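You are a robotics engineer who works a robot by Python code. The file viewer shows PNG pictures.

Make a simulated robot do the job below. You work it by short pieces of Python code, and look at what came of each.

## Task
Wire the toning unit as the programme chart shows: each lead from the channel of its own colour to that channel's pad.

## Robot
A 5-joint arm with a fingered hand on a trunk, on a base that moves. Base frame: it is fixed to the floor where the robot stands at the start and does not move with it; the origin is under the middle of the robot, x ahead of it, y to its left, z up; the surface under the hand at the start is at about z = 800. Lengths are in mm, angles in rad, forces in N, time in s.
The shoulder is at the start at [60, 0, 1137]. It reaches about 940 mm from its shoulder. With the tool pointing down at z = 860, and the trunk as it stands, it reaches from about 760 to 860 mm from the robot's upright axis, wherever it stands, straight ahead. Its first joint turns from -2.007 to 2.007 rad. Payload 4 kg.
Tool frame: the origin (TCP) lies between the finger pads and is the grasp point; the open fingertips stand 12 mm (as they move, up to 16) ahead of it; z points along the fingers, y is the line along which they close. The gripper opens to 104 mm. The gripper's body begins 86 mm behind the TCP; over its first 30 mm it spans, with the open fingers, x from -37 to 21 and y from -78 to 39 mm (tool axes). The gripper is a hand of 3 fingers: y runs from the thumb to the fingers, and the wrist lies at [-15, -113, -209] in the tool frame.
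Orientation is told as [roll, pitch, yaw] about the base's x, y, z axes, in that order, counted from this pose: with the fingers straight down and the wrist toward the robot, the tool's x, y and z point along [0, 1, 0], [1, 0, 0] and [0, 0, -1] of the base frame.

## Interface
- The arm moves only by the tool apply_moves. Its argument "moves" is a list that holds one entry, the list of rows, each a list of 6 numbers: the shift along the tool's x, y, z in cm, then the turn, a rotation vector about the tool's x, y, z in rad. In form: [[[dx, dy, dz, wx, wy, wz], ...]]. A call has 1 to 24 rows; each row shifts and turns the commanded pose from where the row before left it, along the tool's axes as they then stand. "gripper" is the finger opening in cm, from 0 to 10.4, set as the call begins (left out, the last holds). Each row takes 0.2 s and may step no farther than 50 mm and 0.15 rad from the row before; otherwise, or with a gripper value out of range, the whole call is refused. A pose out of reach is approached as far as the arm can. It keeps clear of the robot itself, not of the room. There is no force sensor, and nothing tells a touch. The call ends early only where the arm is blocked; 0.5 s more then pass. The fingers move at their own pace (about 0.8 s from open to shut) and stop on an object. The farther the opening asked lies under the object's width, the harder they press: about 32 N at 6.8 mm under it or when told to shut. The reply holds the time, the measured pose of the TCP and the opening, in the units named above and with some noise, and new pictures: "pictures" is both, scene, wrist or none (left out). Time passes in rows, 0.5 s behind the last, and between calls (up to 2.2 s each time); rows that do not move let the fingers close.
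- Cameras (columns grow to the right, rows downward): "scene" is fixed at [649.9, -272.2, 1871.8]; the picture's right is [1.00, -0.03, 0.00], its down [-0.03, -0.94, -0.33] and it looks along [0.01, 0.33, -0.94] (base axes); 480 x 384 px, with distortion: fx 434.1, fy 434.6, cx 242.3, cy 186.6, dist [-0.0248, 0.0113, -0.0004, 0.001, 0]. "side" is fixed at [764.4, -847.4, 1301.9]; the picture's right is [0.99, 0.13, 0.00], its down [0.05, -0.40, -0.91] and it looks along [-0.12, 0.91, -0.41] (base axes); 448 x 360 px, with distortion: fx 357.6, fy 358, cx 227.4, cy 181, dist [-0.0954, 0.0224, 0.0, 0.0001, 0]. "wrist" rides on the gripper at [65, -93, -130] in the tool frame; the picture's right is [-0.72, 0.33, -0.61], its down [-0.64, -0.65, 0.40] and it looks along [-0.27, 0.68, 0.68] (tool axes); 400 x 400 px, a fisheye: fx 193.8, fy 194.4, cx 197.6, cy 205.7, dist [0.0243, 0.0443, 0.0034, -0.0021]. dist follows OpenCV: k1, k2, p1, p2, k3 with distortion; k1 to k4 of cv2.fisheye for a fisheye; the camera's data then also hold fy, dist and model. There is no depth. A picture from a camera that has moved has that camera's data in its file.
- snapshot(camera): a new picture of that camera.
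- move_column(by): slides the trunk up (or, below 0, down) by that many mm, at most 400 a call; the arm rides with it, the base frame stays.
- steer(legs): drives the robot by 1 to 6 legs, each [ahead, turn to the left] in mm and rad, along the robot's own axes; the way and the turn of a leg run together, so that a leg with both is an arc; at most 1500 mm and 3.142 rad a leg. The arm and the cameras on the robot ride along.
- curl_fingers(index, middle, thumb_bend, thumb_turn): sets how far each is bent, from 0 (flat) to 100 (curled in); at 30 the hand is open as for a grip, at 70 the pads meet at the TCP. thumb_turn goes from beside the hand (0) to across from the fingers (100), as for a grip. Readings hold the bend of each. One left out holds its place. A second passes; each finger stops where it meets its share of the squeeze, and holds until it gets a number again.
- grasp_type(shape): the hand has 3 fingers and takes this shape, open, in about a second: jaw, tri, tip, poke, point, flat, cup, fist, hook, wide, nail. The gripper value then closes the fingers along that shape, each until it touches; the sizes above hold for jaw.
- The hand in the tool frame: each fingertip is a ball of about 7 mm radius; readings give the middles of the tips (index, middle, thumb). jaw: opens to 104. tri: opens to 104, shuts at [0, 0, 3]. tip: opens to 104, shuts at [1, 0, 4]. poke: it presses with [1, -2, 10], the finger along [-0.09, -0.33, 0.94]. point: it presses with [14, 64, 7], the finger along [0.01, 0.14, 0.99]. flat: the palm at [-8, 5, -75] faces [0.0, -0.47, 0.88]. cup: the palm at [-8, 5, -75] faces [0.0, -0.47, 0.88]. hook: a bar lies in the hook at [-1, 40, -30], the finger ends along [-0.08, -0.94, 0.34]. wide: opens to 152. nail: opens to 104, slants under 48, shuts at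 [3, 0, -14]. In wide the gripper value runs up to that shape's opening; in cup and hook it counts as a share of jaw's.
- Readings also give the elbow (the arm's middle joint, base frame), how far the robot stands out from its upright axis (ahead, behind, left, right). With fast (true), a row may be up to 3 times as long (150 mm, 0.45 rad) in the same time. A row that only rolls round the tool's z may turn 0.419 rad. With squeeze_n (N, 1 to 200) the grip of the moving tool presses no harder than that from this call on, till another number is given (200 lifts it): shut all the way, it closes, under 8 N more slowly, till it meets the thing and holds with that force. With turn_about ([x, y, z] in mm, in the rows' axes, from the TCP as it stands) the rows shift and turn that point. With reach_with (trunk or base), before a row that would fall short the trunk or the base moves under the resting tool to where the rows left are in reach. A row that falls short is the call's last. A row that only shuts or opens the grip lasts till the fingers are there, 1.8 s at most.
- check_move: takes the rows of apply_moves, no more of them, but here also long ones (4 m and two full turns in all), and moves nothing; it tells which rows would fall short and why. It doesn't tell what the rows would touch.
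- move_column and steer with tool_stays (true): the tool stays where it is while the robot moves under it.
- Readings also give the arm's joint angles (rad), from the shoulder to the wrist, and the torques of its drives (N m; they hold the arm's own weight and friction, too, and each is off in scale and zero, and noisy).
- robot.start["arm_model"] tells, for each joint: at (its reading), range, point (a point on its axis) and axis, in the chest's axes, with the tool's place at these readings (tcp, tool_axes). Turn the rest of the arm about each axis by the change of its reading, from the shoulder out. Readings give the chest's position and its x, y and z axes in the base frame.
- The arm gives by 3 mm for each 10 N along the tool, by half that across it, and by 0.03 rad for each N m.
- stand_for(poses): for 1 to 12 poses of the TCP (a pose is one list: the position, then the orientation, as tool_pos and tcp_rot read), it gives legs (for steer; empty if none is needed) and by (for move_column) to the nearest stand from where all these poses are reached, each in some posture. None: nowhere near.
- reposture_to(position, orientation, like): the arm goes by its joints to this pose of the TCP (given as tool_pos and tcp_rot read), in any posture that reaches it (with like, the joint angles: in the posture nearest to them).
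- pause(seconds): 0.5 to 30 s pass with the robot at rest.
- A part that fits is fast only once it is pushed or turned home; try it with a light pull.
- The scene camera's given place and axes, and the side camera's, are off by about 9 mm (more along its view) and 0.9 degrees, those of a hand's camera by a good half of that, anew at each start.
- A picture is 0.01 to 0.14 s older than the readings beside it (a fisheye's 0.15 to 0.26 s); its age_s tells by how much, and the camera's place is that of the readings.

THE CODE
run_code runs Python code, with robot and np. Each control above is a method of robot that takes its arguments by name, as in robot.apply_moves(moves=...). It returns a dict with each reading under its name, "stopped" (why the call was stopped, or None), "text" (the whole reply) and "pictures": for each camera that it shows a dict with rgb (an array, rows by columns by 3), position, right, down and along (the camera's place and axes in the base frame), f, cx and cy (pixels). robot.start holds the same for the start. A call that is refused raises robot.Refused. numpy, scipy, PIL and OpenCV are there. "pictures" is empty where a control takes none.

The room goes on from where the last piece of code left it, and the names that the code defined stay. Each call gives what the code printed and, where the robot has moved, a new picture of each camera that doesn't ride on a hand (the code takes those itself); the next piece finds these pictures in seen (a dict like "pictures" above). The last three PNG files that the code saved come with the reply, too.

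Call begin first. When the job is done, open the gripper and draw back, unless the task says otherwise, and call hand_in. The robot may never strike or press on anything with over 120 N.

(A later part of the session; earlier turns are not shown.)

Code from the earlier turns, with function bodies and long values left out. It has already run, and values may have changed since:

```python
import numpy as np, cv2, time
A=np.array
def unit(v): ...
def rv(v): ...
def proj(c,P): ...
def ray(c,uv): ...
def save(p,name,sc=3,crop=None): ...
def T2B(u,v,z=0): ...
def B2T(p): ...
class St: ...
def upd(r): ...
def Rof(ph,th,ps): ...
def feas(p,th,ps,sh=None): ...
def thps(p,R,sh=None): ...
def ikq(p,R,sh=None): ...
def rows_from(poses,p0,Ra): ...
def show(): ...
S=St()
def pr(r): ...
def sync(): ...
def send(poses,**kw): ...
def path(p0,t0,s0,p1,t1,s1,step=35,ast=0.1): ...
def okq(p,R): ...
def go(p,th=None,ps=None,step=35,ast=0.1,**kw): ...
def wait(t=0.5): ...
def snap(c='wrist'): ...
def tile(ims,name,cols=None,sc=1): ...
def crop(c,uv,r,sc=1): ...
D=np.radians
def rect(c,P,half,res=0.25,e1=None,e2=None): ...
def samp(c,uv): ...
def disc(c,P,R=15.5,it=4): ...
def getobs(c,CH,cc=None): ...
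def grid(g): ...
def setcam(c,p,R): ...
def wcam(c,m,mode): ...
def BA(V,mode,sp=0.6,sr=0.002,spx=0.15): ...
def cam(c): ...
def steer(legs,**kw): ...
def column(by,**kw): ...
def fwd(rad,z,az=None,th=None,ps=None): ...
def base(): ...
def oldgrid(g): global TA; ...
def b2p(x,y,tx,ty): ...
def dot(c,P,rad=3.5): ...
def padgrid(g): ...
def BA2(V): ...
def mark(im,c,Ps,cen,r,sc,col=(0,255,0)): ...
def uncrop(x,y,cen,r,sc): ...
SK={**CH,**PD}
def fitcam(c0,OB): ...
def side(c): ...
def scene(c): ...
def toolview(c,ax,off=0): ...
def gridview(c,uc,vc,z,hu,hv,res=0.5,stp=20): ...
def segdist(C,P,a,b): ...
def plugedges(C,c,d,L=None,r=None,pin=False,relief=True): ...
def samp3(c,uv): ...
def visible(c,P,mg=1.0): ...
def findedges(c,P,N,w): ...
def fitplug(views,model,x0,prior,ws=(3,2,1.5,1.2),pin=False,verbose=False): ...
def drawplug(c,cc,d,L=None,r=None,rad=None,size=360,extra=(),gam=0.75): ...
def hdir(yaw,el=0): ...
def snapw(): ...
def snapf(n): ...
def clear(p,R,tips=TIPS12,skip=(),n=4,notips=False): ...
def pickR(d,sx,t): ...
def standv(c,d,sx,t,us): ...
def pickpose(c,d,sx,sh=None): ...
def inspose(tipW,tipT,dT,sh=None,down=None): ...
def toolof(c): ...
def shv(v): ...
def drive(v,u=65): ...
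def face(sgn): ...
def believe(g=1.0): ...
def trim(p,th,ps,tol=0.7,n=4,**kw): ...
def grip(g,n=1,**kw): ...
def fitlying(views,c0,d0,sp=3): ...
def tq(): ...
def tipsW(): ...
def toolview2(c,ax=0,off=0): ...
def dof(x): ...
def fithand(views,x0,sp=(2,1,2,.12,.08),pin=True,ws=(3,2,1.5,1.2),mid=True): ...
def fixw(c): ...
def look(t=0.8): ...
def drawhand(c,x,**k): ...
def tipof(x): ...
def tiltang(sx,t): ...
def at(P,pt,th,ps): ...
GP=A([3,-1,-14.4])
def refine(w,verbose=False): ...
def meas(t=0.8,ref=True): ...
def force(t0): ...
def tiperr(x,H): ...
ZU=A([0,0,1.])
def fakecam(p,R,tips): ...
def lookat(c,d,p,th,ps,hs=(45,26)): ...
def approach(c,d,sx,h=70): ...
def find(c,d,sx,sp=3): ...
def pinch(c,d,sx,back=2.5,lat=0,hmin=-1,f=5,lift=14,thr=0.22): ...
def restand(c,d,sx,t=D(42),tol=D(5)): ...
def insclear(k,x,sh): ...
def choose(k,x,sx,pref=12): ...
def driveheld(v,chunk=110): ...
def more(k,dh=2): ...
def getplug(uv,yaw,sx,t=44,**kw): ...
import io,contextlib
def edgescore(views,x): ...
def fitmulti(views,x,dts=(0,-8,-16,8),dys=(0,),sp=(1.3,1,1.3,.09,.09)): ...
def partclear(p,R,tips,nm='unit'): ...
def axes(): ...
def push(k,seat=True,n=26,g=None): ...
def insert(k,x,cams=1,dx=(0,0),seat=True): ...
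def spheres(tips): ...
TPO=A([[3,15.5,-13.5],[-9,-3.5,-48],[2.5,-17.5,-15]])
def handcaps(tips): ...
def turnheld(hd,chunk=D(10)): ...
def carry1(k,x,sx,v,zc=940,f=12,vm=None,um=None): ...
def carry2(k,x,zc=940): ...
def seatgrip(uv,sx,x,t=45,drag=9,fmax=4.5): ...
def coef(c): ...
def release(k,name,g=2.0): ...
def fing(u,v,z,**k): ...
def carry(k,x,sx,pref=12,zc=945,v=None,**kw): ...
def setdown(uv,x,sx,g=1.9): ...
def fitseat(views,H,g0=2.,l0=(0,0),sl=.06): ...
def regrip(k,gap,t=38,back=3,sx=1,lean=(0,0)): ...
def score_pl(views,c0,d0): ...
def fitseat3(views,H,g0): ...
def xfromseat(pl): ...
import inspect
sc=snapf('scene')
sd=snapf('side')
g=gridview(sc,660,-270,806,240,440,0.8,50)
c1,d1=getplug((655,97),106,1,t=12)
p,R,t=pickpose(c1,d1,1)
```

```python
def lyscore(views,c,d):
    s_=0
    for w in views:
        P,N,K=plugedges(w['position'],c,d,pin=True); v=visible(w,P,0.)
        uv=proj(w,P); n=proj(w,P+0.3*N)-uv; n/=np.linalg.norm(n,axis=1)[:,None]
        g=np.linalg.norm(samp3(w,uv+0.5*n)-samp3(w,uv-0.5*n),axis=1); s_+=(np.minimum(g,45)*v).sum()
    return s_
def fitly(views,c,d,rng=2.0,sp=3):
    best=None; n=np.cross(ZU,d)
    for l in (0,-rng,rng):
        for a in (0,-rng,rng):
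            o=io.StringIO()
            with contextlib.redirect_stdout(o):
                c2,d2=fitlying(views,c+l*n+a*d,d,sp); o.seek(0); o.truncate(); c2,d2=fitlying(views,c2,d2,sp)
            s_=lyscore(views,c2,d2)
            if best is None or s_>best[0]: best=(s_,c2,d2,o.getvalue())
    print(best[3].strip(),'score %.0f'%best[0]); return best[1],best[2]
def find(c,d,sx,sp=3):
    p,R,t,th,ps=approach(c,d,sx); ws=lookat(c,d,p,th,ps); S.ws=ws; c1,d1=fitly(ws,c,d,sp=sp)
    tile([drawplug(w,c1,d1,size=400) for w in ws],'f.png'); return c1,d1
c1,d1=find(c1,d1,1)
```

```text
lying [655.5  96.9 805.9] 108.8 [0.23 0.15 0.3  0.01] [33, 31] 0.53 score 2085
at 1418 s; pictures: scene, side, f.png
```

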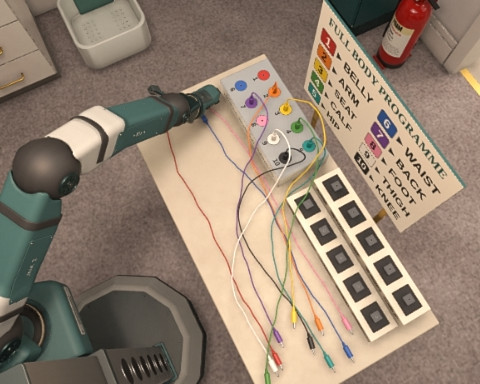

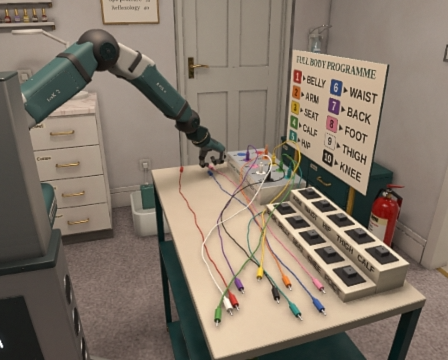

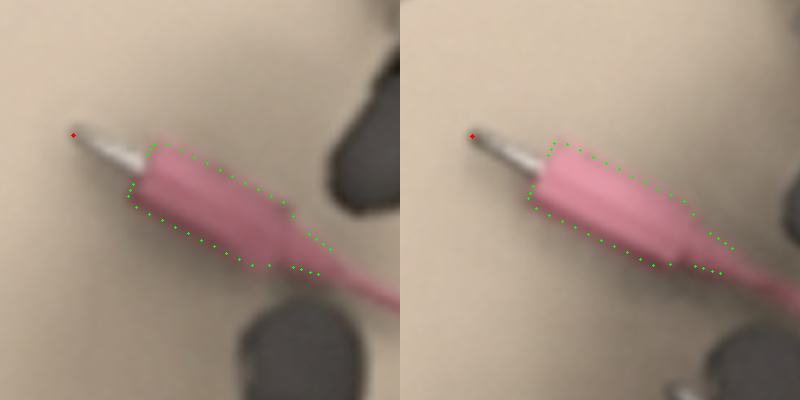

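```python
p,R,t=pickpose(c1,d1,1); print(np.degrees(t), clear(p,R,A(S.r['fingertips']),skip=('table',)))
x=pinch(c1,d1,1,back=3,lat=0)
```

```text
9.67245174107354 [(13.9, 'unit', 8), (87.1, 'plug7', 10), (145.1, 'plug2', 10), (179.3, 'plug3', 10)]
tilt 9.5 clear [(11.4, 'unit', 2), (84.7, 'plug7', 10)]
touch -1.0 [-1.5 -0.8 -0.1] [806.4 807.3] [-0.1  0.6  2.4]
shut 8.5 [[2.5, 9.6, -13.8], [-8.9, -4.4, -54.6], [2.8, -13.3, -15.9]] [806.5 808.6]
lifted 8.1 [[2.5, 9.6, -13.8], [-8.9, -3.1, -54.5], [3.3, -13.3, -15.1]]
hand c [  6.4  -2.  -13.9] tilt,yaw [ 5.5 -4.1] tip [ 32.2  -3.8 -11.4] along -3.6 off 0.3 sd [0.29 0.47 0.62] [3.9 2.8] [26] 0.43 score 780
at 1429 s; pictures: scene, side, p.png
```

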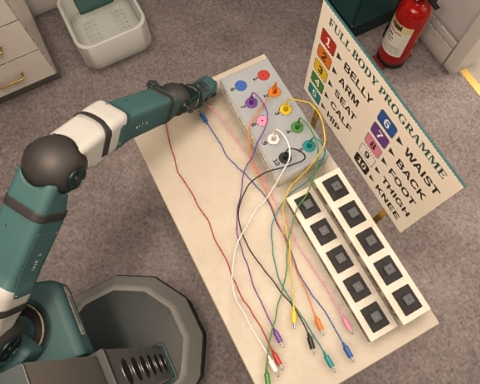

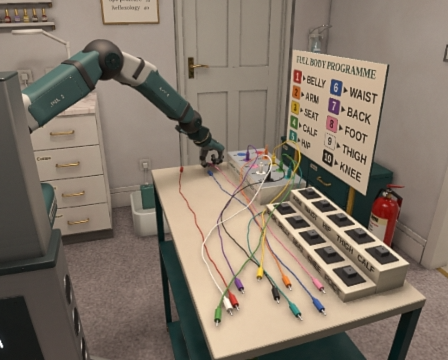

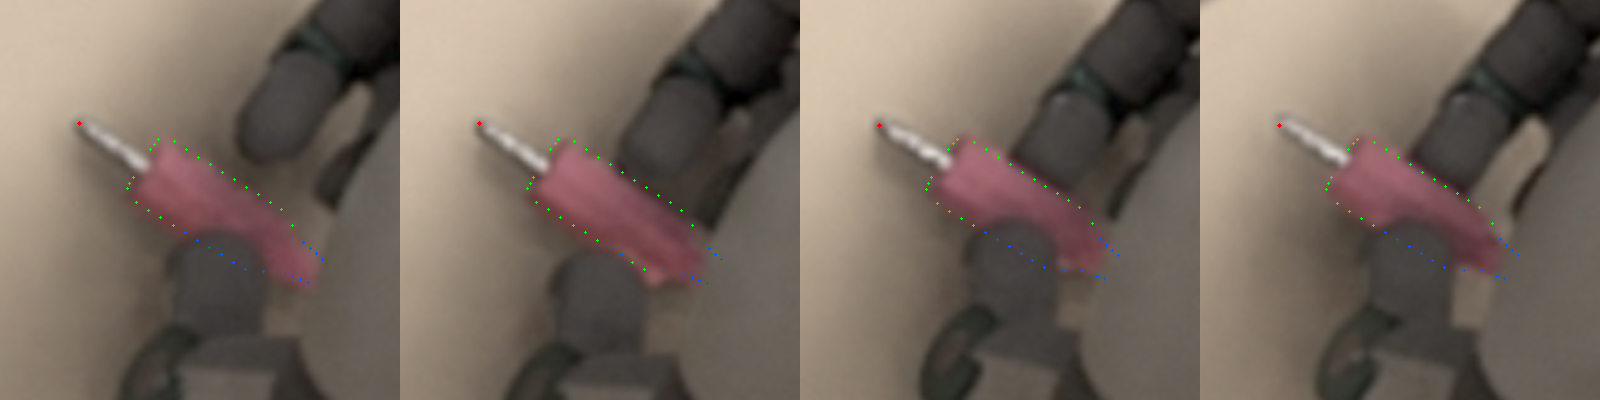

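```python
th,ps=tiltang(1,D(47)); tips=A(S.r['fingertips'])
for uv in [(640,105),(625,100),(610,95),(600,80),(590,60)]:
    P=T2B(*uv,805); p=at(P,GP,th,ps); R=feas(p,th,ps); dh=R@A([np.cos(D(47)),0,np.sin(D(47))]); t_=B2T(dh)
    Pp,Rr,I=spheres(tips); Q=B2T(p+Pp@R.T)
    def dplug(c,yaw):
        a=A([*c,806])-23*B2T(hdir(D(yaw))); b=A([*c,806])+26*B2T(hdir(D(yaw))); s=np.clip((Q-a)@(b-a)/((b-a)@(b-a)),0,1)
        return (np.linalg.norm(Q-a-s[:,None]*(b-a),axis=1)-Rr-6).min().round(1)
    print(uv,np.degrees(np.arctan2(t_[1],t_[0])).round(1),clear(p,R,tips,skip=('table',),n=1),dplug((638,44),90),dplug((548,110),73),okq(p,R))
print(GP)
```

```text
(640, 105) 77.9 [(31.9, 'unit', 2)] -3.9 38.1 True
(625, 100) 78.2 [(46.8, 'unit', 2)] -10.1 27.3 True
(610, 95) 78.5 [(61.7, 'unit', 2)] -13.3 16.4 True
(600, 80) 77.9 [(71.9, 'unit', 2)] -6.2 11.4 True
(590, 60) 76.8 [(82.4, 'unit', 2)] 4.4 14.6 True
[  3.   -1.  -14.4]
at 1429 s; pictures: none, as the robot has not moved
```

```python
res=[]
for uv in [(655,108),(650,112),(585,45),(580,30),(578,15)]:
    P=T2B(*uv,805); p=at(P,GP,th,ps); R=feas(p,th,ps); dh=R@A([np.cos(D(47)),0,np.sin(D(47))]); t_=B2T(dh)
    Pp,Rr,I=spheres(tips); Q=B2T(p+Pp@R.T)
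    print(uv,np.degrees(np.arctan2(t_[1],t_[0])).round(1),clear(p,R,tips,skip=('table',),n=1),dplug((638,44),90),dplug((548,110),73),okq(p,R))
grip(0,1,squeeze_n=10)
go(S.cp+25*ZU,step=10)
x=seatgrip((582,30),1,x,t=47,drag=12)
```

```text
(655, 108) 77.4 [(17.1, 'unit', 2)] 4.6 50.1 True
(650, 112) 77.9 [(21.9, 'unit', 2)] 4.1 44.9 True
(585, 45) 75.9 [(87.8, 'unit', 2)] 8.3 25.8 True
(580, 30) 74.9 [(93.2, 'unit', 2)] 15.7 39.0 True
(578, 15) 73.7 [(95.7, 'unit', 2)] 23.4 53.1 True
814 [813.6 815.4] 7.6 [ 0.2 -0.1 -0. ]
811 [810.5 810.9] 6.1 [ 1.  -0.  -0.9]
809 [809.5 809.8] 6.1 [ 0.4 -0.  -0.1]
807.5 [809.  809.3] 6.1 [ 0.7 -0.1  0.3]
806 [806.8 808.7] 6.4 [-0.2 -0.8  3.6]
805 [807.7 808.4] 6.6 [-1.3 -2.1  4.4]
hand c [  5.8  -2.3 -12.4] tilt,yaw [34.5 -6.8] tip [27.  -5.4  2.2] along -3.5 off 0.3 sd [0.28 0.45 0.63] [3.1 2.2] [27] 0.51 score 1074
5.9 [[3.0, 9.5, -13.9], [-8.0, -2.7, -54.0], [3.0, -13.5, -15.3]]
at 1447 s; pictures: scene, side, s.png
```

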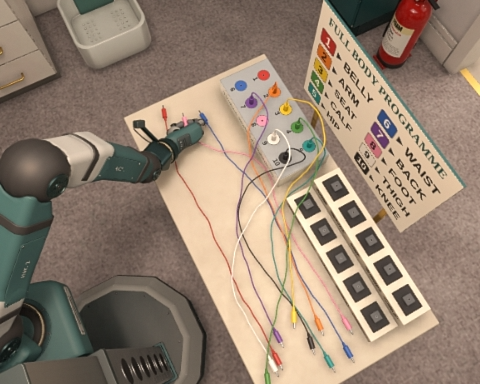

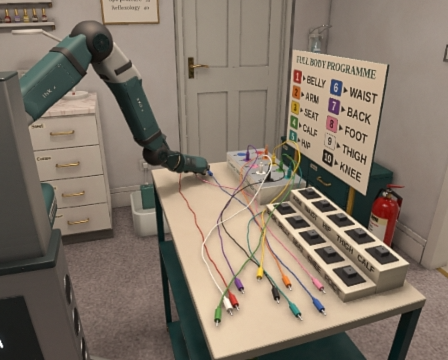

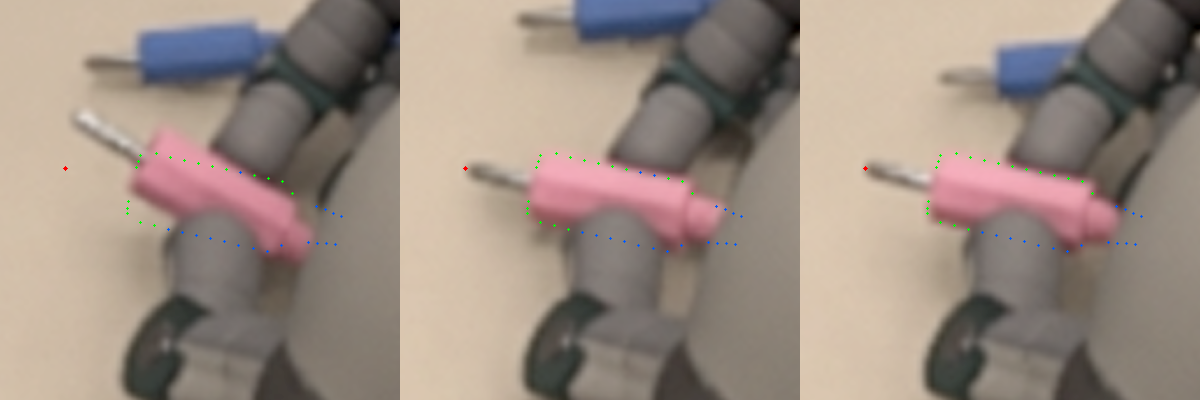

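```python
s0=B2T(S.sh); t=B2T(SK[8]); print(s0)
for a in (10,15,20,24,28,31,34,37,40):
    v=t[1]-np.tan(D(a))*(t[0]-s0[0]); sh=T2B(s0[0],v,s0[2])
    p,R,th,ps=inspose(SK[8]-14*ZU,tipof(x),dof(x),sh)
    print(a,round(v),insclear(8,x,sh),[c for c in clear(p,R,TPO,n=5)],np.degrees([th,ps]).round(0))
```

```text
[  62.991 -294.181 1057.1  ]
10 -189 ((-2.7, 'plug7', 2), np.float64(518.0683071952977), np.True_) [(-2.7, 'plug7', 2), (5.6, 'unit', 4), (25.3, 'plug9', 4), (47.1, 'plug2', 1), (48.0, 'plug3', 1)] [ 68. -62.]
15 -253 ((-2.3, 'plug7', 2), np.float64(531.8009428357323), np.True_) [(-2.3, 'plug7', 2), (5.6, 'unit', 4), (22.3, 'plug9', 4), (49.6, 'plug2', 1), (50.3, 'plug3', 0)] [ 68. -62.]
20 -320 ((-2.4, 'plug7', 2), np.float64(551.8070587958454), np.True_) [(-2.4, 'plug7', 2), (5.6, 'unit', 4), (19.4, 'plug9', 4), (51.6, 'plug2', 1), (51.9, 'plug3', 0)] [ 68. -62.]
24 -377 ((-1.7, 'plug7', 2), np.float64(572.9036148477722), np.True_) [(-1.7, 'plug7', 2), (5.6, 'unit', 4), (17.2, 'plug9', 4), (53.1, 'plug3', 0), (53.4, 'plug2', 1)] [ 68. -62.]
28 -437 ((-0.0, 'plug7', 2), np.float64(599.1939731055551), np.True_) [(-0.0, 'plug7', 2), (5.6, 'unit', 4), (15.2, 'plug9', 4), (54.3, 'plug3', 0), (55.3, 'plug2', 1)] [ 68. -62.]
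31 -485 ((1.4, 'plug7', 2), np.float64(622.8154447899597), np.True_) [(1.4, 'plug7', 2), (5.6, 'unit', 4), (13.9, 'plug9', 4), (55.2, 'plug3', 0), (56.9, 'plug2', 1)] [ 68. -62.]
34 -537 ((3.2, 'plug7', 2), np.float64(650.279813500443), np.True_) [(3.2, 'plug7', 2), (5.6, 'unit', 4), (12.6, 'plug9', 4), (56.1, 'plug3', 0), (58.4, 'plug2', 1)] [ 68. -62.]
37 -592 ((5.2, 'plug7', 1), np.float64(682.1549829415582), np.False_) [(5.2, 'plug7', 1), (5.6, 'unit', 4), (11.5, 'plug9', 4), (57.0, 'plug3', 0), (60.1, 'plug2', 1)] [ 68. -62.]
40 -651 ((6.9, 'plug7', 1), np.float64(719.1546160055079), False) [(5.6, 'unit', 4), (6.9, 'plug7', 1), (10.6, 'plug9', 4), (57.8, 'plug3', 0), (61.7, 'plug2', 1)] [ 68. -62.]
at 1447 s; pictures: none, as the robot has not moved
```

```python
carry1(8,x,1,-537,zc=950,vm=-40)
show(); print(base())
H=SK[8];p,R,th,ps=inspose(H+12*ZU,tipof(x),dof(x)); q=p.copy(); q[2]=965
go(T2B(690,B2T(q)[1],965),th,ps,step=20); meas(); w1=S.w
go(q,th,ps,step=20); La=look(); believe(.8); w2=La[0]
print(S.r['width'])
tile([cv2.resize(w1['rgb'],None,fx=2,fy=2,interpolation=cv2.INTER_CUBIC),cv2.resize(w2['rgb'],None,fx=2,fy=2,interpolation=cv2.INTER_CUBIC)],'w.png')
tile([crop(c,proj(c,H+20*ZU)[0],45,8) for c in La[1:]],'h.png')
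```

```text
t 1465.2 T [599.3 -50.2 950.9] th,ps [ 67.9 -61.9] w 5.6 q [ 0.799  0.691  1.676 -0.41  -1.082] chz 1056.9 stop None
[  62.849 -598.034    1.57 ]
5.6
at 1470 s; pictures: scene, side, w.png, h.png
```

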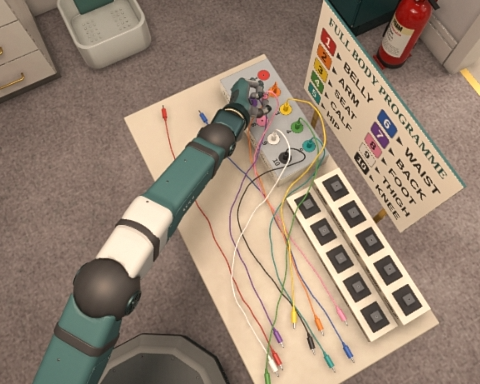

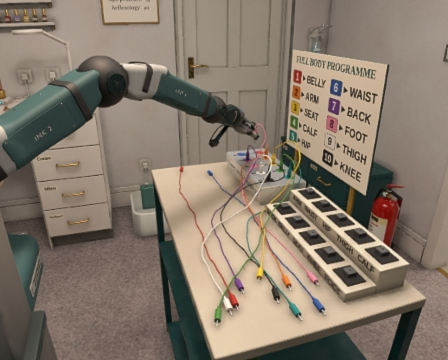

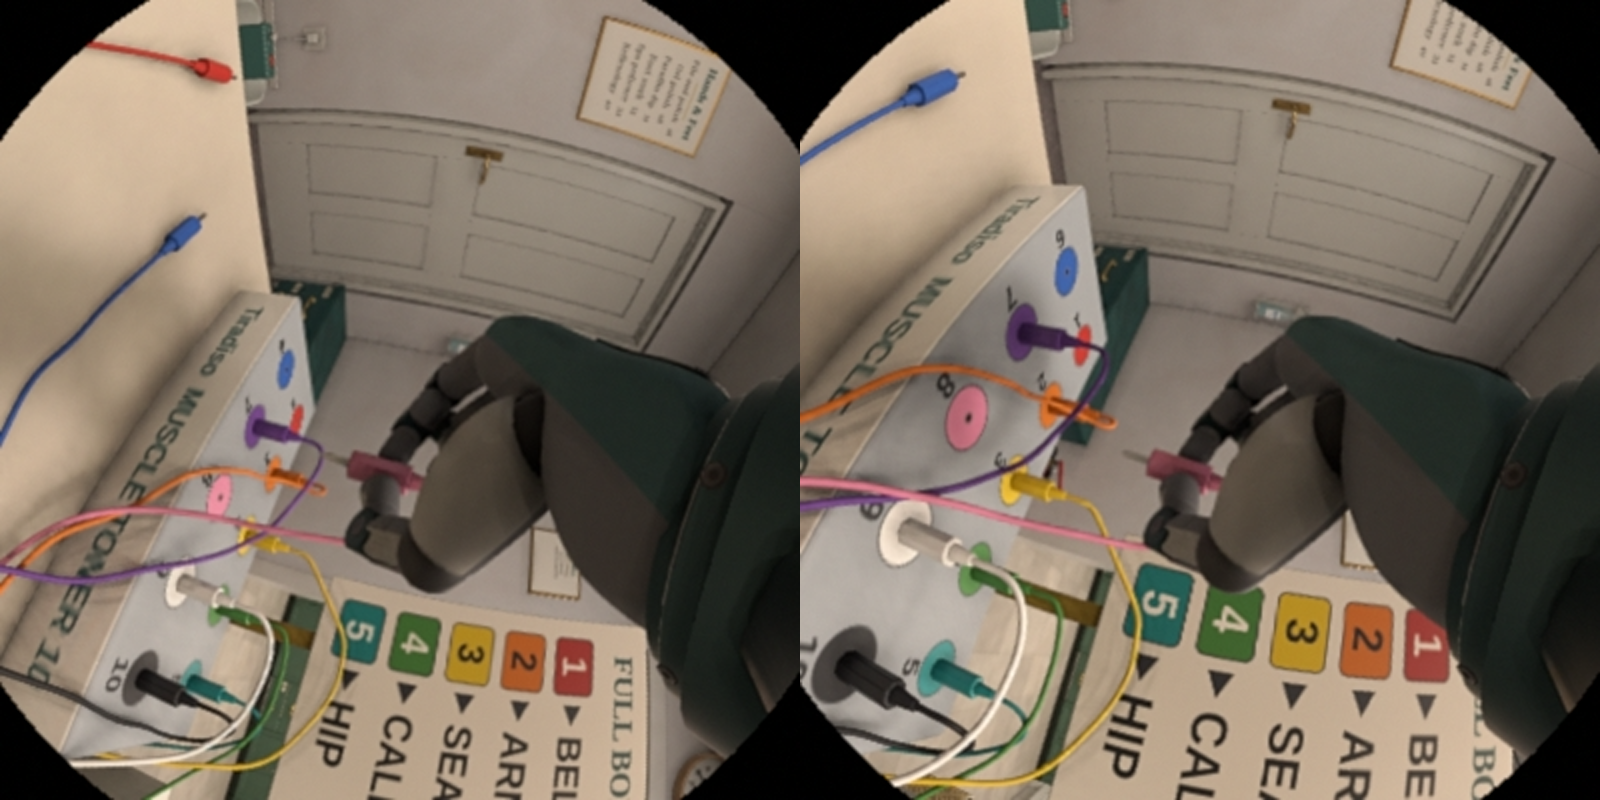

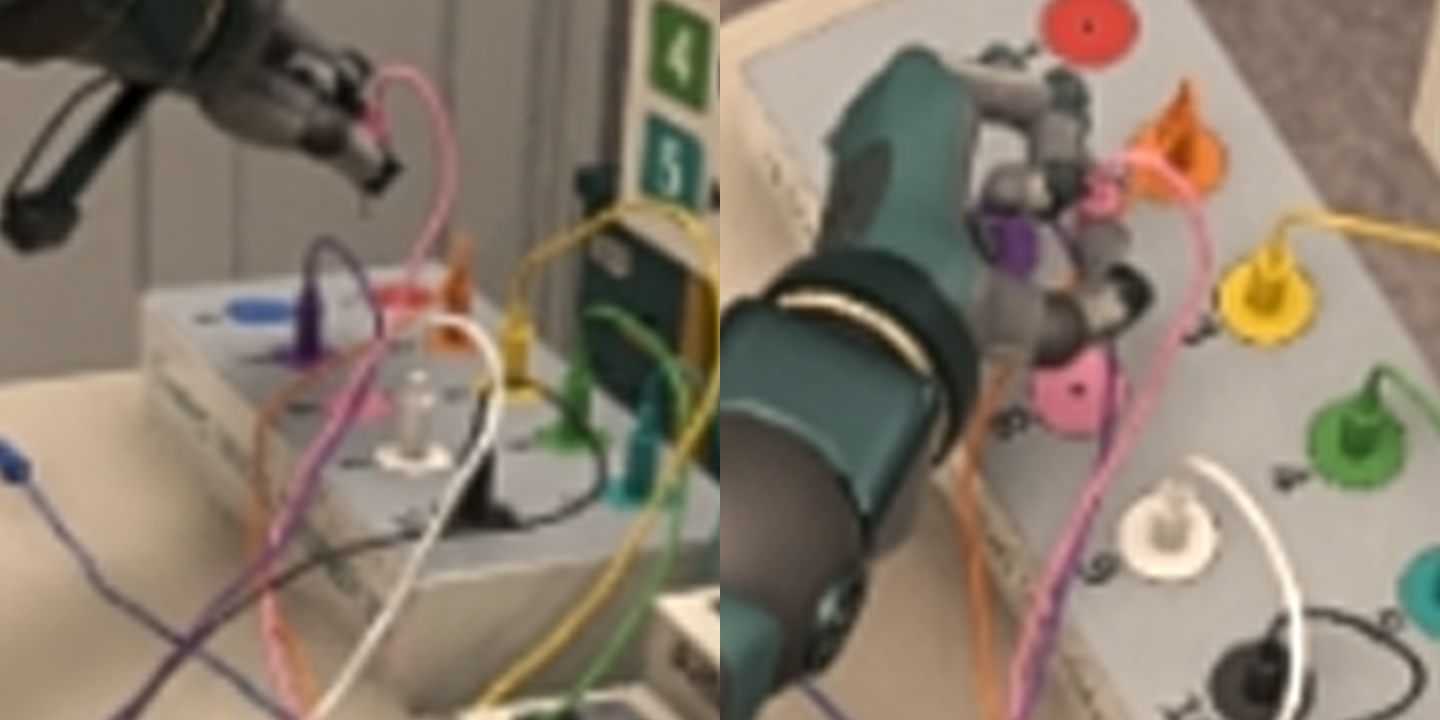

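```python
def curve3(ca,pa,cb,pb,rng=(60,400)):
    pb=A(pb,float); B_=np.concatenate([np.linspace(a,b,30) for a,b in zip(pb[:-1],pb[1:])]); out=[]
    for uv in pa:
        r=ray(ca,uv)[0]; s=np.arange(*rng,0.5); P=ca['position']+s[:,None]*r; q=proj(cb,P)
        dd=np.linalg.norm(q[:,None]-B_[None],axis=2).min(1); i=dd.argmin(); out.append([*B2T(P[i]),dd[i]])
    return A(out).round(1)
f2=lambda L,o=0:(A(L,float)-A([o,0])+0.5)/2-0.5
print(curve3(w2,f2([(1075,342),(1100,352),(1107,370),(1095,395),(1070,425),(1040,450),(1010,467),(970,482),(920,492),(860,503)],800),w1,f2([(295,435),(315,443),(322,460),(312,485),(295,510),(270,532),(245,546),(200,562),(150,572),(100,579),(50,578),(5,570)])))
print(curve3(w2,f2([(1040,397),(1010,384),(980,374),(950,369),(920,370),(890,382),(850,398)],800),w1,f2([(265,472),(230,469),(200,473),(170,485),(140,502),(100,522),(60,548),(20,580)])))
print(B2T(SK[8]))
x=fitmulti(La,x,dts=(0,-8,8))
p,R,th,ps=inspose(H-14*ZU,tipof(x),dof(x)); Pp,Rr,I=spheres(TPO)
print(np.c_[B2T(p+Pp@R.T),Rr,I][::2][:24].round(0))
```

```text
[[ 762.    -5.7  894.     0. ]
 [ 729.   -38.   926.4    0. ]
 [ 766.7  -16.8  916.4    0.5]
 [ 770.9  -30.9  914.4    0. ]
 [ 761.8  -56.   913.     0. ]
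 [ 757.6  -73.7  906.8    0. ]
 [ 750.7  -87.5  901.     0.2]
 [ 742.2 -101.2  892.6    0.3]
 [ 726.8 -114.8  886.     0.1]
 [ 720.2 -127.5  870.     0.2]]
[[805.3 -17.7 865.    1.3]
 [759.8 -42.4 873.3   0.1]
 [738.  -54.8 872.1   0.1]
 [721.7 -66.3 871.3   0.1]
 [713.3 -75.2 866.6   0.3]
 [712.2 -84.  857.5   0.1]
 [706.  -97.8 851.8   0.2]]
[760.959 -65.784 860.08 ]
hand c [  7.2  -2.9 -13.3] tilt,yaw [26.  -6.4] tip [30.4 -5.8 -1.9] along -3.5 off 1.1 sd [0.15 0.24 0.34] [1.4 1.2] [28, 18, 19] 0.69 score 2872
[[ 764.  -48.  878.    7.    0.]
 [ 764.  -44.  879.    7.    0.]
 [ 764.  -41.  879.    7.    0.]
 [ 763.  -37.  880.    7.    0.]
 [ 763.  -33.  880.    7.    0.]
 [ 763.  -31.  881.    8.    1.]
 [ 759.  -28.  883.    8.    1.]
 [ 755.  -24.  885.    8.    1.]
 [ 751.  -21.  887.    8.    1.]
 [ 748.  -18.  889.    8.    1.]
 [ 746.  -16.  890.    8.    2.]
 [ 737.  -19.  893.    8.    2.]
 [ 728.  -22.  897.    8.    2.]
 [ 718.  -25.  900.    8.    2.]
 [ 709.  -28.  903.    8.    2.]
 [ 760.  -81.  875.    7.    3.]
 [ 758.  -85.  875.    7.    3.]
 [ 757.  -90.  875.    7.    3.]
 [ 756.  -94.  875.    7.    3.]
 [ 754.  -99.  875.    7.    3.]
 [ 753. -101.  875.    8.    4.]
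 [ 746. -101.  877.    8.    4.]
 [ 739. -102.  880.    8.    4.]
 [ 732. -103.  883.    8.    4.]]
at 1470 s; pictures: none, as the robot has not moved
```

```python
p,R,th,ps=inspose(H-14*ZU,tipof(x),dof(x)); print(clear(p,R,TPO,n=5),np.degrees([th,ps]),insclear(8,x,S.sh))
tile([drawhand(c_,x,extra=[H],size=400,rad=None if i%3==0 else 22) for i,c_ in enumerate(La)]+[drawhand(w1,x,size=400)],'h.png',4)
```

```text
[(4.5, 'plug7', 1), (6.2, 'unit', 4), (11.7, 'plug9', 4), (48.0, 'table', 14), (56.2, 'plug3', 0)] [ 73.697 -68.551] ((4.5, 'plug7', 1), np.float64(643.9421921980695), np.True_)
at 1470 s; pictures: h.png
```

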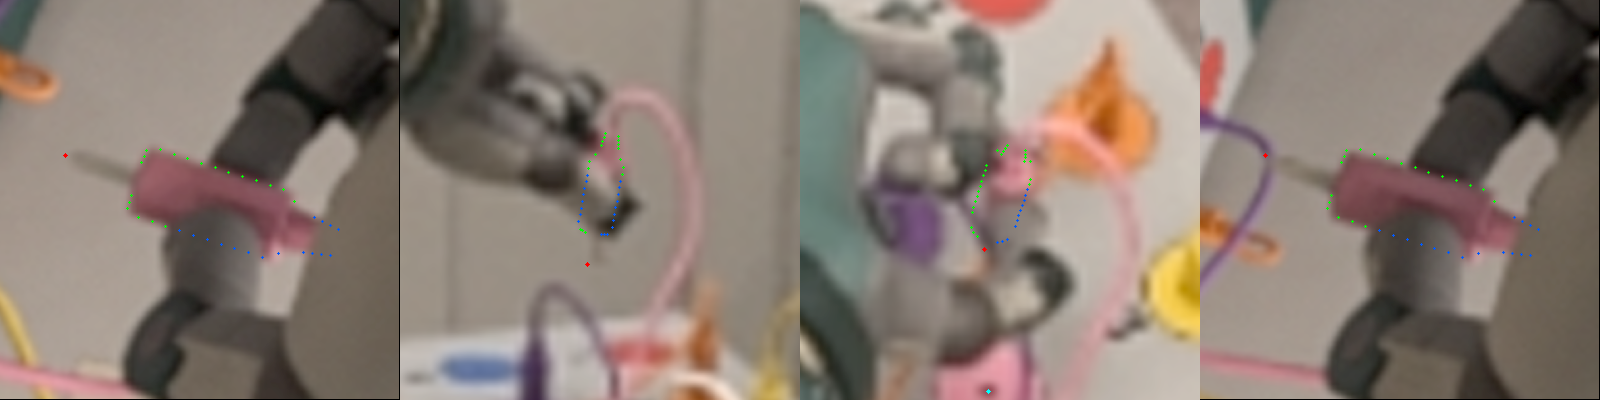

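```python
La2=look(.5)
m=(La2[0]['tips'][0]+La2[0]['tips'][2])/2
ims=[]
for dt in (0,5,10):
    x0=x.copy(); x0[3]+=D(dt); x0[:3]=m+rv([0,-D(dt),0])@(x[:3]-m)
    x1=fithand([La2[0]],x0,sp=(1,1,1,.01,.07)); print(edgescore(La2[:1],x1),edgescore(La2[1:2],x1),edgescore(La2[2:],x1))
    ims+=[drawhand(c_,x1,size=400,rad=None if i==0 else 14) for i,c_ in enumerate(La2)]
tile(ims,'h.png',3)
```

```text
hand c [  7.   -2.4 -12.6] tilt,yaw [26.  -6.9] tip [30.2 -5.5 -1.3] along -3.5 off 0.5 sd [0.22 0.41 0.57] [0.6 0.9] [26] 0.5
1006.4938600359483 786.7155503798281 950.1941352993998
hand c [  6.6  -2.2 -12.6] tilt,yaw [31.  -3.5] tip [28.9 -3.8  0.8] along -3.2 off 0.5 sd [0.21 0.41 0.57] [0.6 0.8] [27] 0.46
975.4950692140528 796.5045148692594 892.6884009134728
hand c [  6.4  -2.1 -12.5] tilt,yaw [35.8 -0.3] tip [27.5 -2.2  2.8] along -3.1 off 0.6 sd [0.21 0.42 0.59] [0.6 0.8] [26] 0.56
966.1738710942019 691.6903461077283 898.8629716198067
at 1471 s; pictures: scene, side, h.png
```

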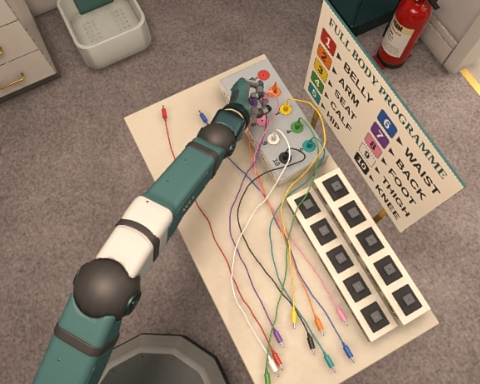

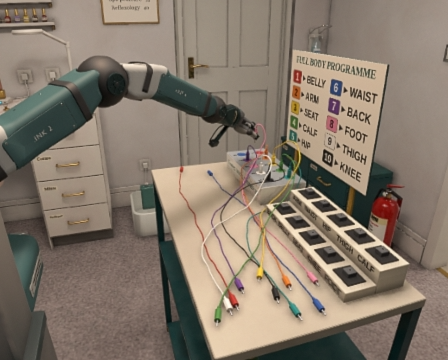

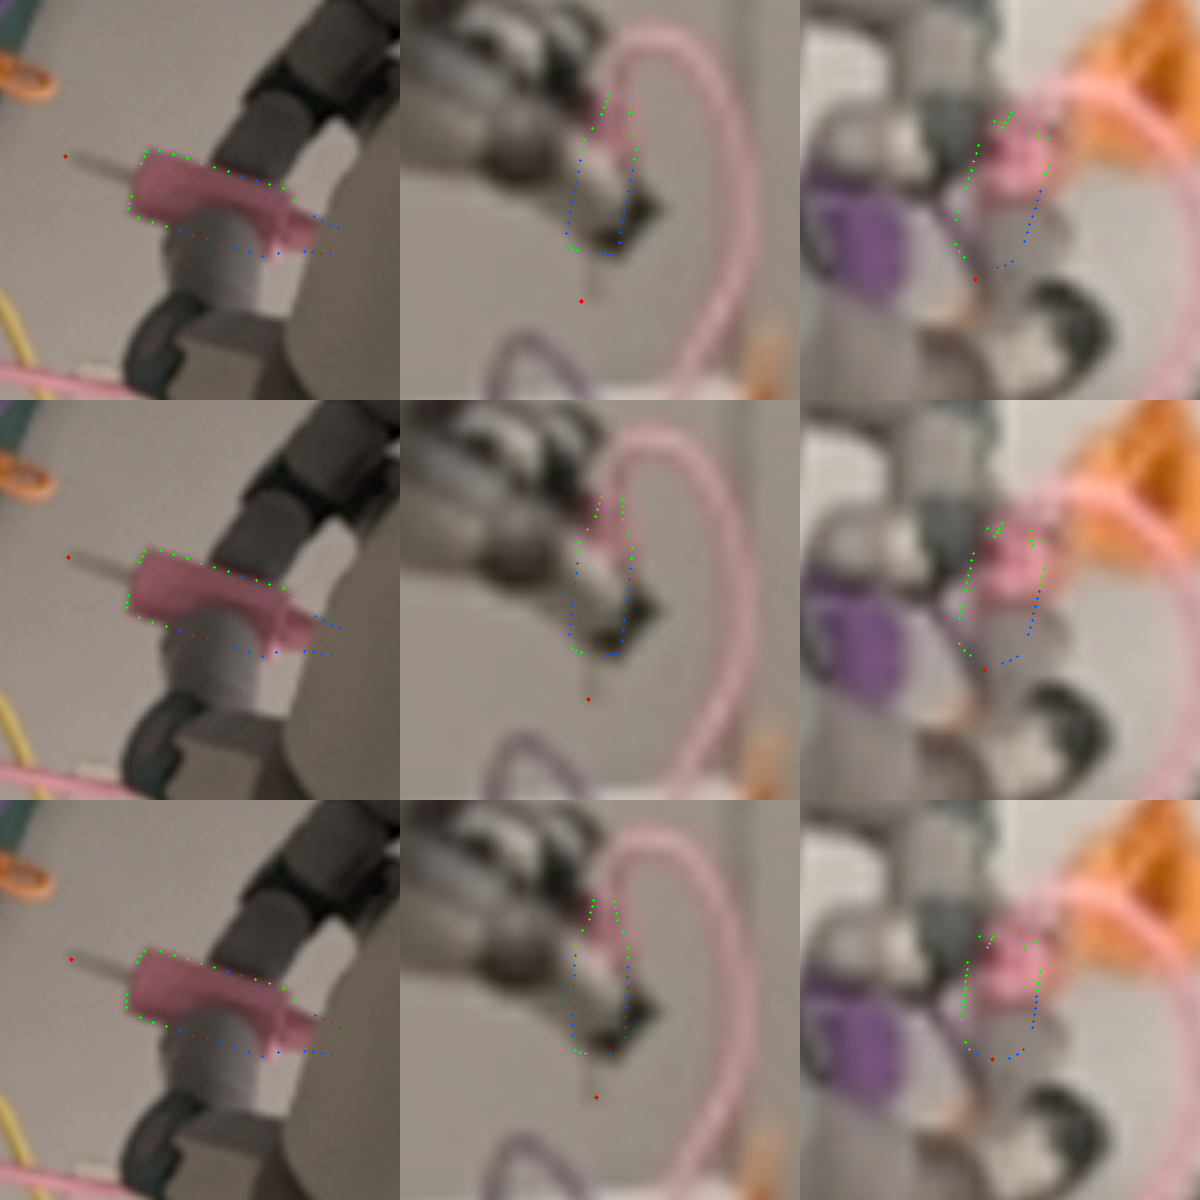

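```python
x0=x.copy(); x0[3]=D(30); x0[:3]=m+rv([0,-(D(30)-x[3]),0])@(x[:3]-m)
x=fithand([La2[0]],x0,sp=(1,1,1,.01,.07))
def tipto(P,x,step=10,tr=False):
    p,R,th,ps=inspose(P,tipof(x),dof(x))
    if tr: return trim(p,th,ps,step=step,n=3)
    go(p,th,ps,step=step,ast=0.06); return clear(p,R,A(S.r['fingertips']),n=2)
print(tipto(T2B(730,-68,935),x,15)); print(tipto(T2B(730,-68,886),x,10)); meas(.5); believe(.7); wa=S.w
print(tipto(T2B(772,-68,884),x,6)); meas(.5); wb=S.w
print(tipto(T2B(768,-67,874),x,5)); print(tipto(H+11*ZU,x,5,True)); Lb=look(.5)
x=fithand(Lb[:1],x,sp=(.7,.7,.7,.03,.07),ws=(2,1.5,1.2)); print(S.r['width'],tiperr(x,H))
tile([drawhand(c_,x,extra=[H],size=500,rad=70) for c_ in (wa,wb,Lb[0])]+[drawhand(c_,x,extra=[H],size=500,rad=26) for c_ in Lb[1:]],'h.png',3)
```

```text
hand c [  6.7  -2.3 -12.6] tilt,yaw [30.  -4.2] tip [29.1 -4.2  0.4] along -3.3 off 0.5 sd [0.21 0.41 0.57] [0.6 0.8] [27] 0.47
[(72.8, 'plug9', 4), (75.1, 'plug7', 1)]
[(39.7, 'plug9', 4), (40.5, 'plug7', 1)]
[(22.0, 'plug9', 4), (25.2, 'plug7', 2)]
[(17.1, 'plug7', 2), (18.4, 'plug9', 4)]
[0.968 0.905 0.085]
hand c [  6.2  -2.3 -12.5] tilt,yaw [30.3 -7.1] tip [28.5 -5.5  0.5] along -3.6 off 0.3 sd [0.21 0.34 0.47] [1.6 1.3] [25] 0.55
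5.6 [ 1.2 -0.5 11.5]
at 1481 s; pictures: scene, side, h.png
```

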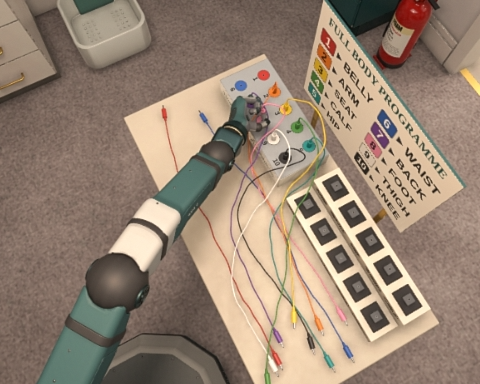

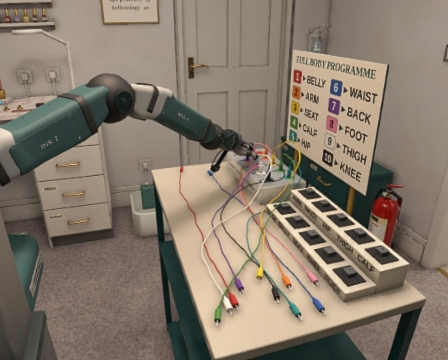

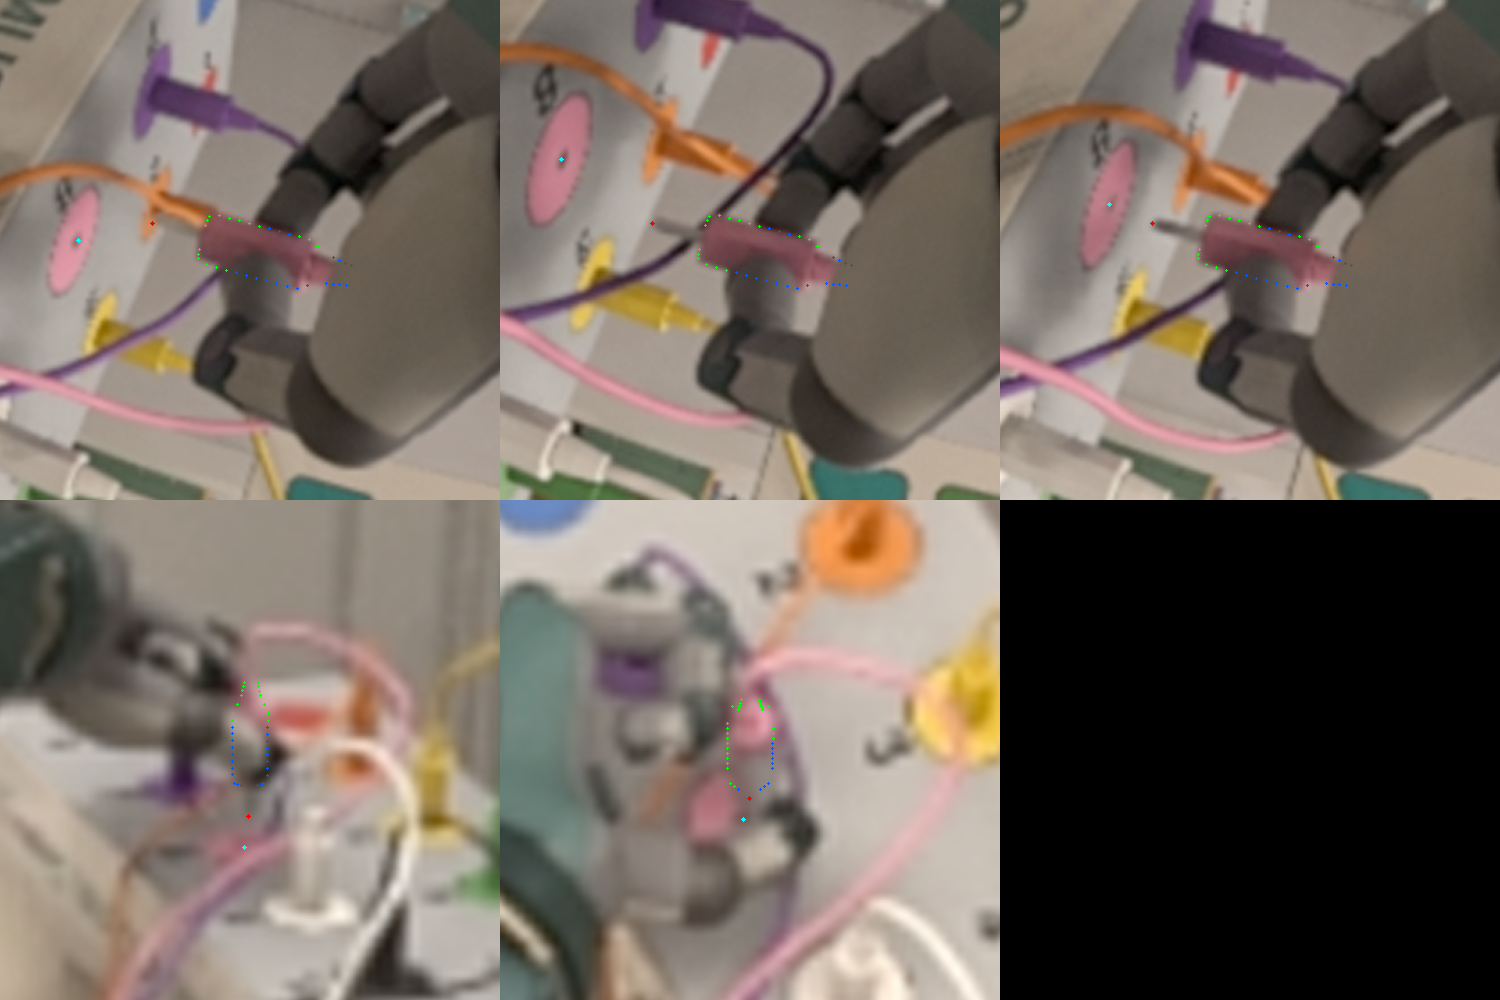

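```python
ok=insert(8,x,cams=1); print(ok)
```

```text
hand c [  5.7  -2.4 -12.6] tilt,yaw [30.6 -8.4] tip [27.8 -6.2  0.4] along -2.7 off 0.4 sd [0.17 0.24 0.32] [1.5 1.2] [24] 0.66
hover [ 0.1 -0.9  3.8]
hand c [  5.6  -2.4 -12.7] tilt,yaw [30.8 -8. ] tip [27.7 -6.   0.5] along -2.6 off 0.4 sd [0.17 0.24 0.32] [1.5 1.2] [24] 0.61
hover [-0.1  0.3  2.8]
-1 [-0.4  0.5  0.6] 5.5 [-3.3  0.3  4.6]
-3 [ 0.3 -0.2  0.1] 5.3 [-3.2  0.4  6.5]
MISSED
False
at 1494 s; pictures: scene, side, i.png
```

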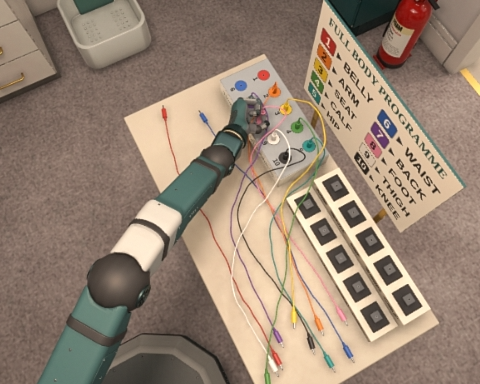

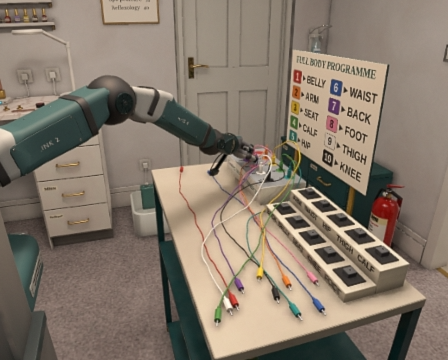

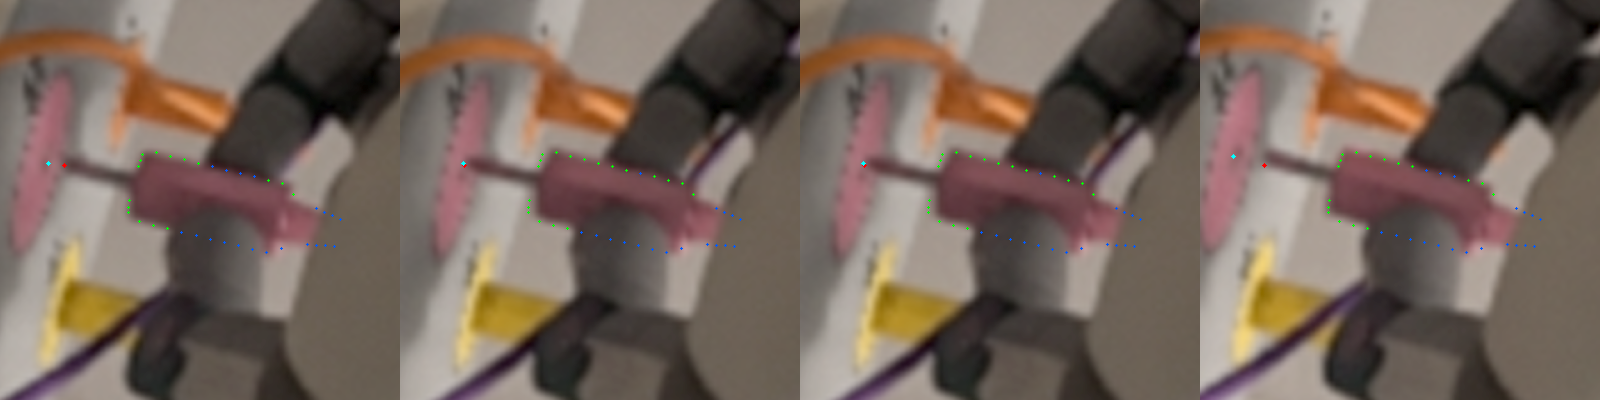

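```python
Lb=look(.5); print(S.r['width'],S.r['fingertips'])
x=fithand(Lb[:1],x,sp=(1,1,1,.03,.1),ws=(2,1.5,1.2)); print(tiperr(x,H))
def zoom(c,P,rad,size=500,pts=(),cols=((255,0,0),(0,255,255),(255,255,0)),gam=0.7):
    cen=proj(c,P)[0]; s=size/2/rad; im=crop(c,cen,rad,s).astype(float); lo,hi=np.percentile(im,[0.5,99.7]); im=np.clip(255*np.clip((im-lo)/(hi-lo),0,1)**gam,0,255).astype(np.uint8)
    for q,col in zip(pts,cols): mark(im,c,[q],cen,rad,s,col)
    return im
tp=S.mp+S.mR@tipof(x)
tile([zoom(c_,H+6*ZU,r_,500,[tp,H]) for c_,r_ in zip(Lb,(25,10,10))]+[zoom(c_,H+6*ZU,r_,500) for c_,r_ in zip(Lb,(25,10,10))],'h.png',3)
print(B2T(unit(H-Lb[0]['position'])))
```

```text
5.2 [[4.5, 8.7, -14.6], [-8.0, -2.2, -58.7], [2.0, -12.1, -14.6]]
hand c [  6.   -2.  -12.4] tilt,yaw [30.5 -5.9] tip [28.3 -4.7  0.7] along -3.5 off 0.5 sd [0.24 0.42 0.6 ] [1.6 1.3] [24] 0.55
[0.8 1.5 5.1]
[ 0.879  0.432 -0.205]
at 1494 s; pictures: scene, side, h.png
```

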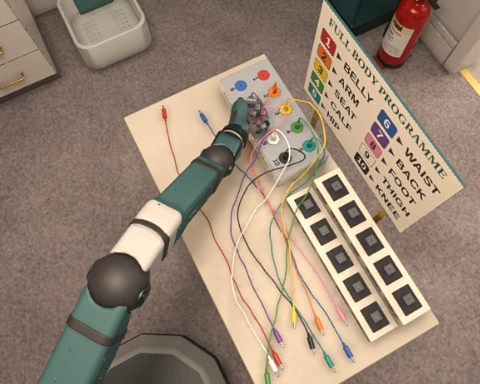

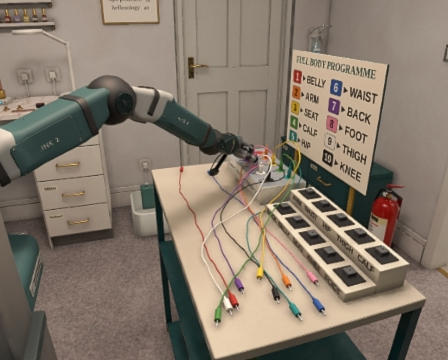

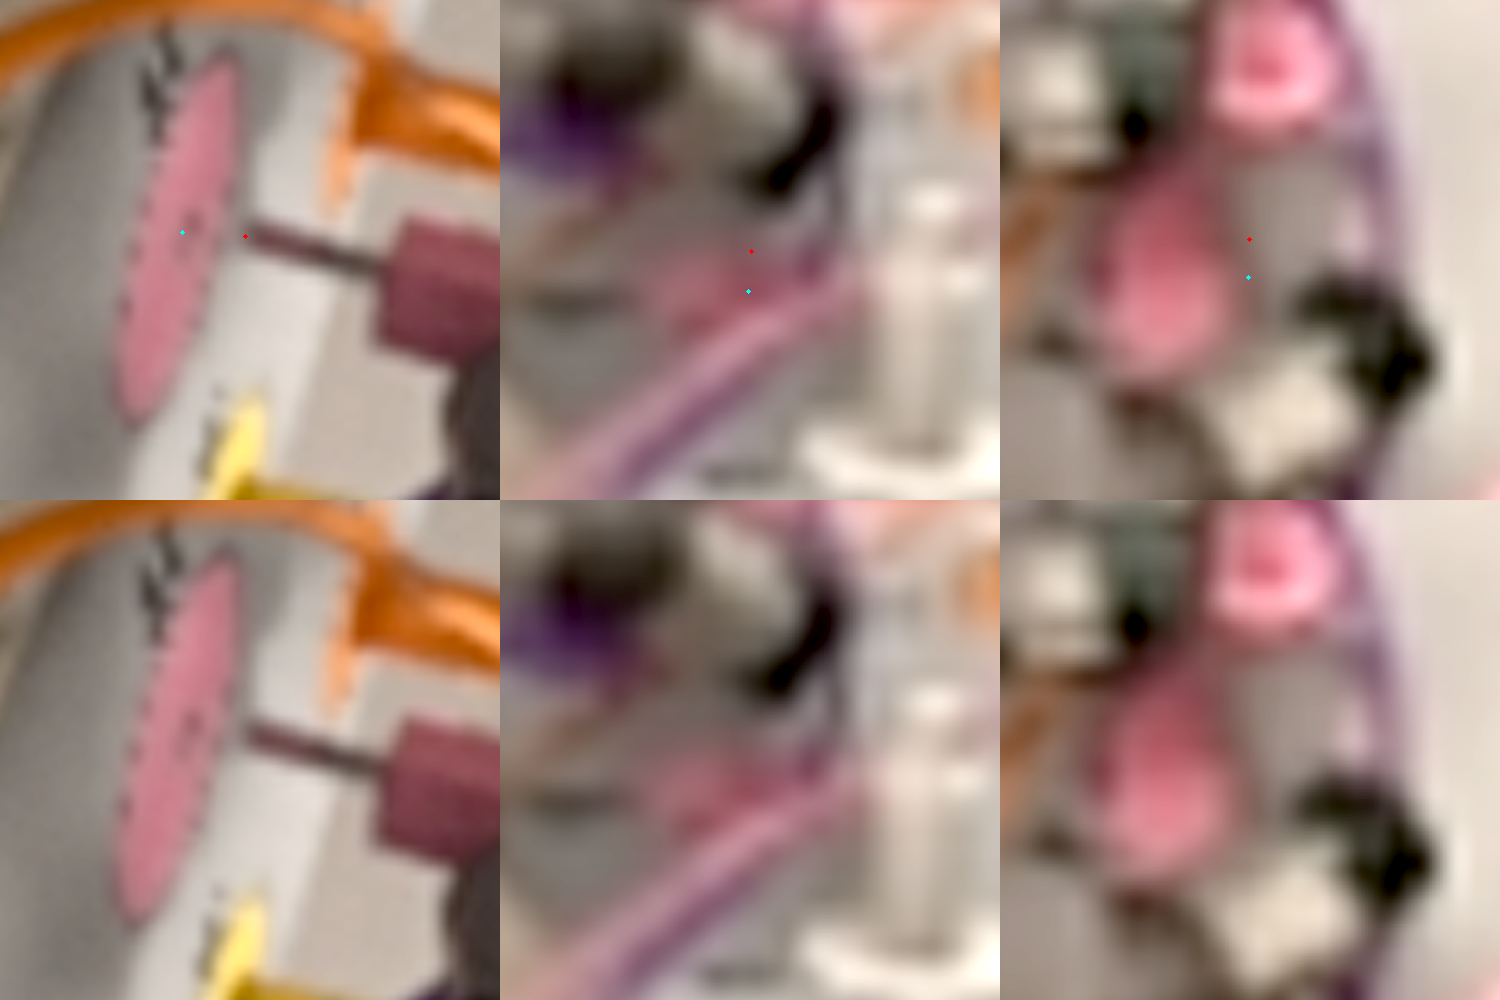

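```python
def probe(k,x,dx,hs=(0,-1.5,-3,-5,-7),fm=4.5):
    H=SK[k]; Ht=H+T2B(*dx)
    p,R,th,ps=inspose(Ht+3*ZU,tipof(x),dof(x)); trim(p,th,ps,step=4,tol=0.5,n=5); print('hover',tiperr(x,H))
    t0=tq(); W_=[S.w]; S.t0=t0; S.ins=(p,th,ps); S.x=x; S.W_=W_
    for h in hs:
        go(p+(h-3)*ZU,th,ps,step=1.5); meas(.5); e=tiperr(x,H); F=force(t0); print(h,e,S.r['width'],F); W_.append(S.w)
        if F[2]>fm and e[2]>-2.5:
            go(p+1*ZU,th,ps,step=2); meas(); W_.append(S.w); print('MISSED'); return False
    return True
ok=probe(8,x,(-1.4,-0.7))
tile([drawhand(w,x,extra=[H],size=400) for w in S.W_],'i.png',3)
```

```text
hover [-1.5 -1.4  3.2]
0 [-2.3 -1.1  0.8] 5.2 [ 0.1  0.3 -0.1]
-1.5 [-1.6  0.1  0.4] 5.2 [-0.2 -0.2  1.1]
-3 [-0.7 -0.7 -2. ] 5.3 [-1.9 -0.2  0.8]
-5 [-2.8 -1.6 -4.1] 4.5 [ 0.5 -0.8  1.5]
-7 [-1.9 -0.  -5. ] 4.4 [-2.4 -1.   4.1]
at 1506 s; pictures: scene, side, i.png
```

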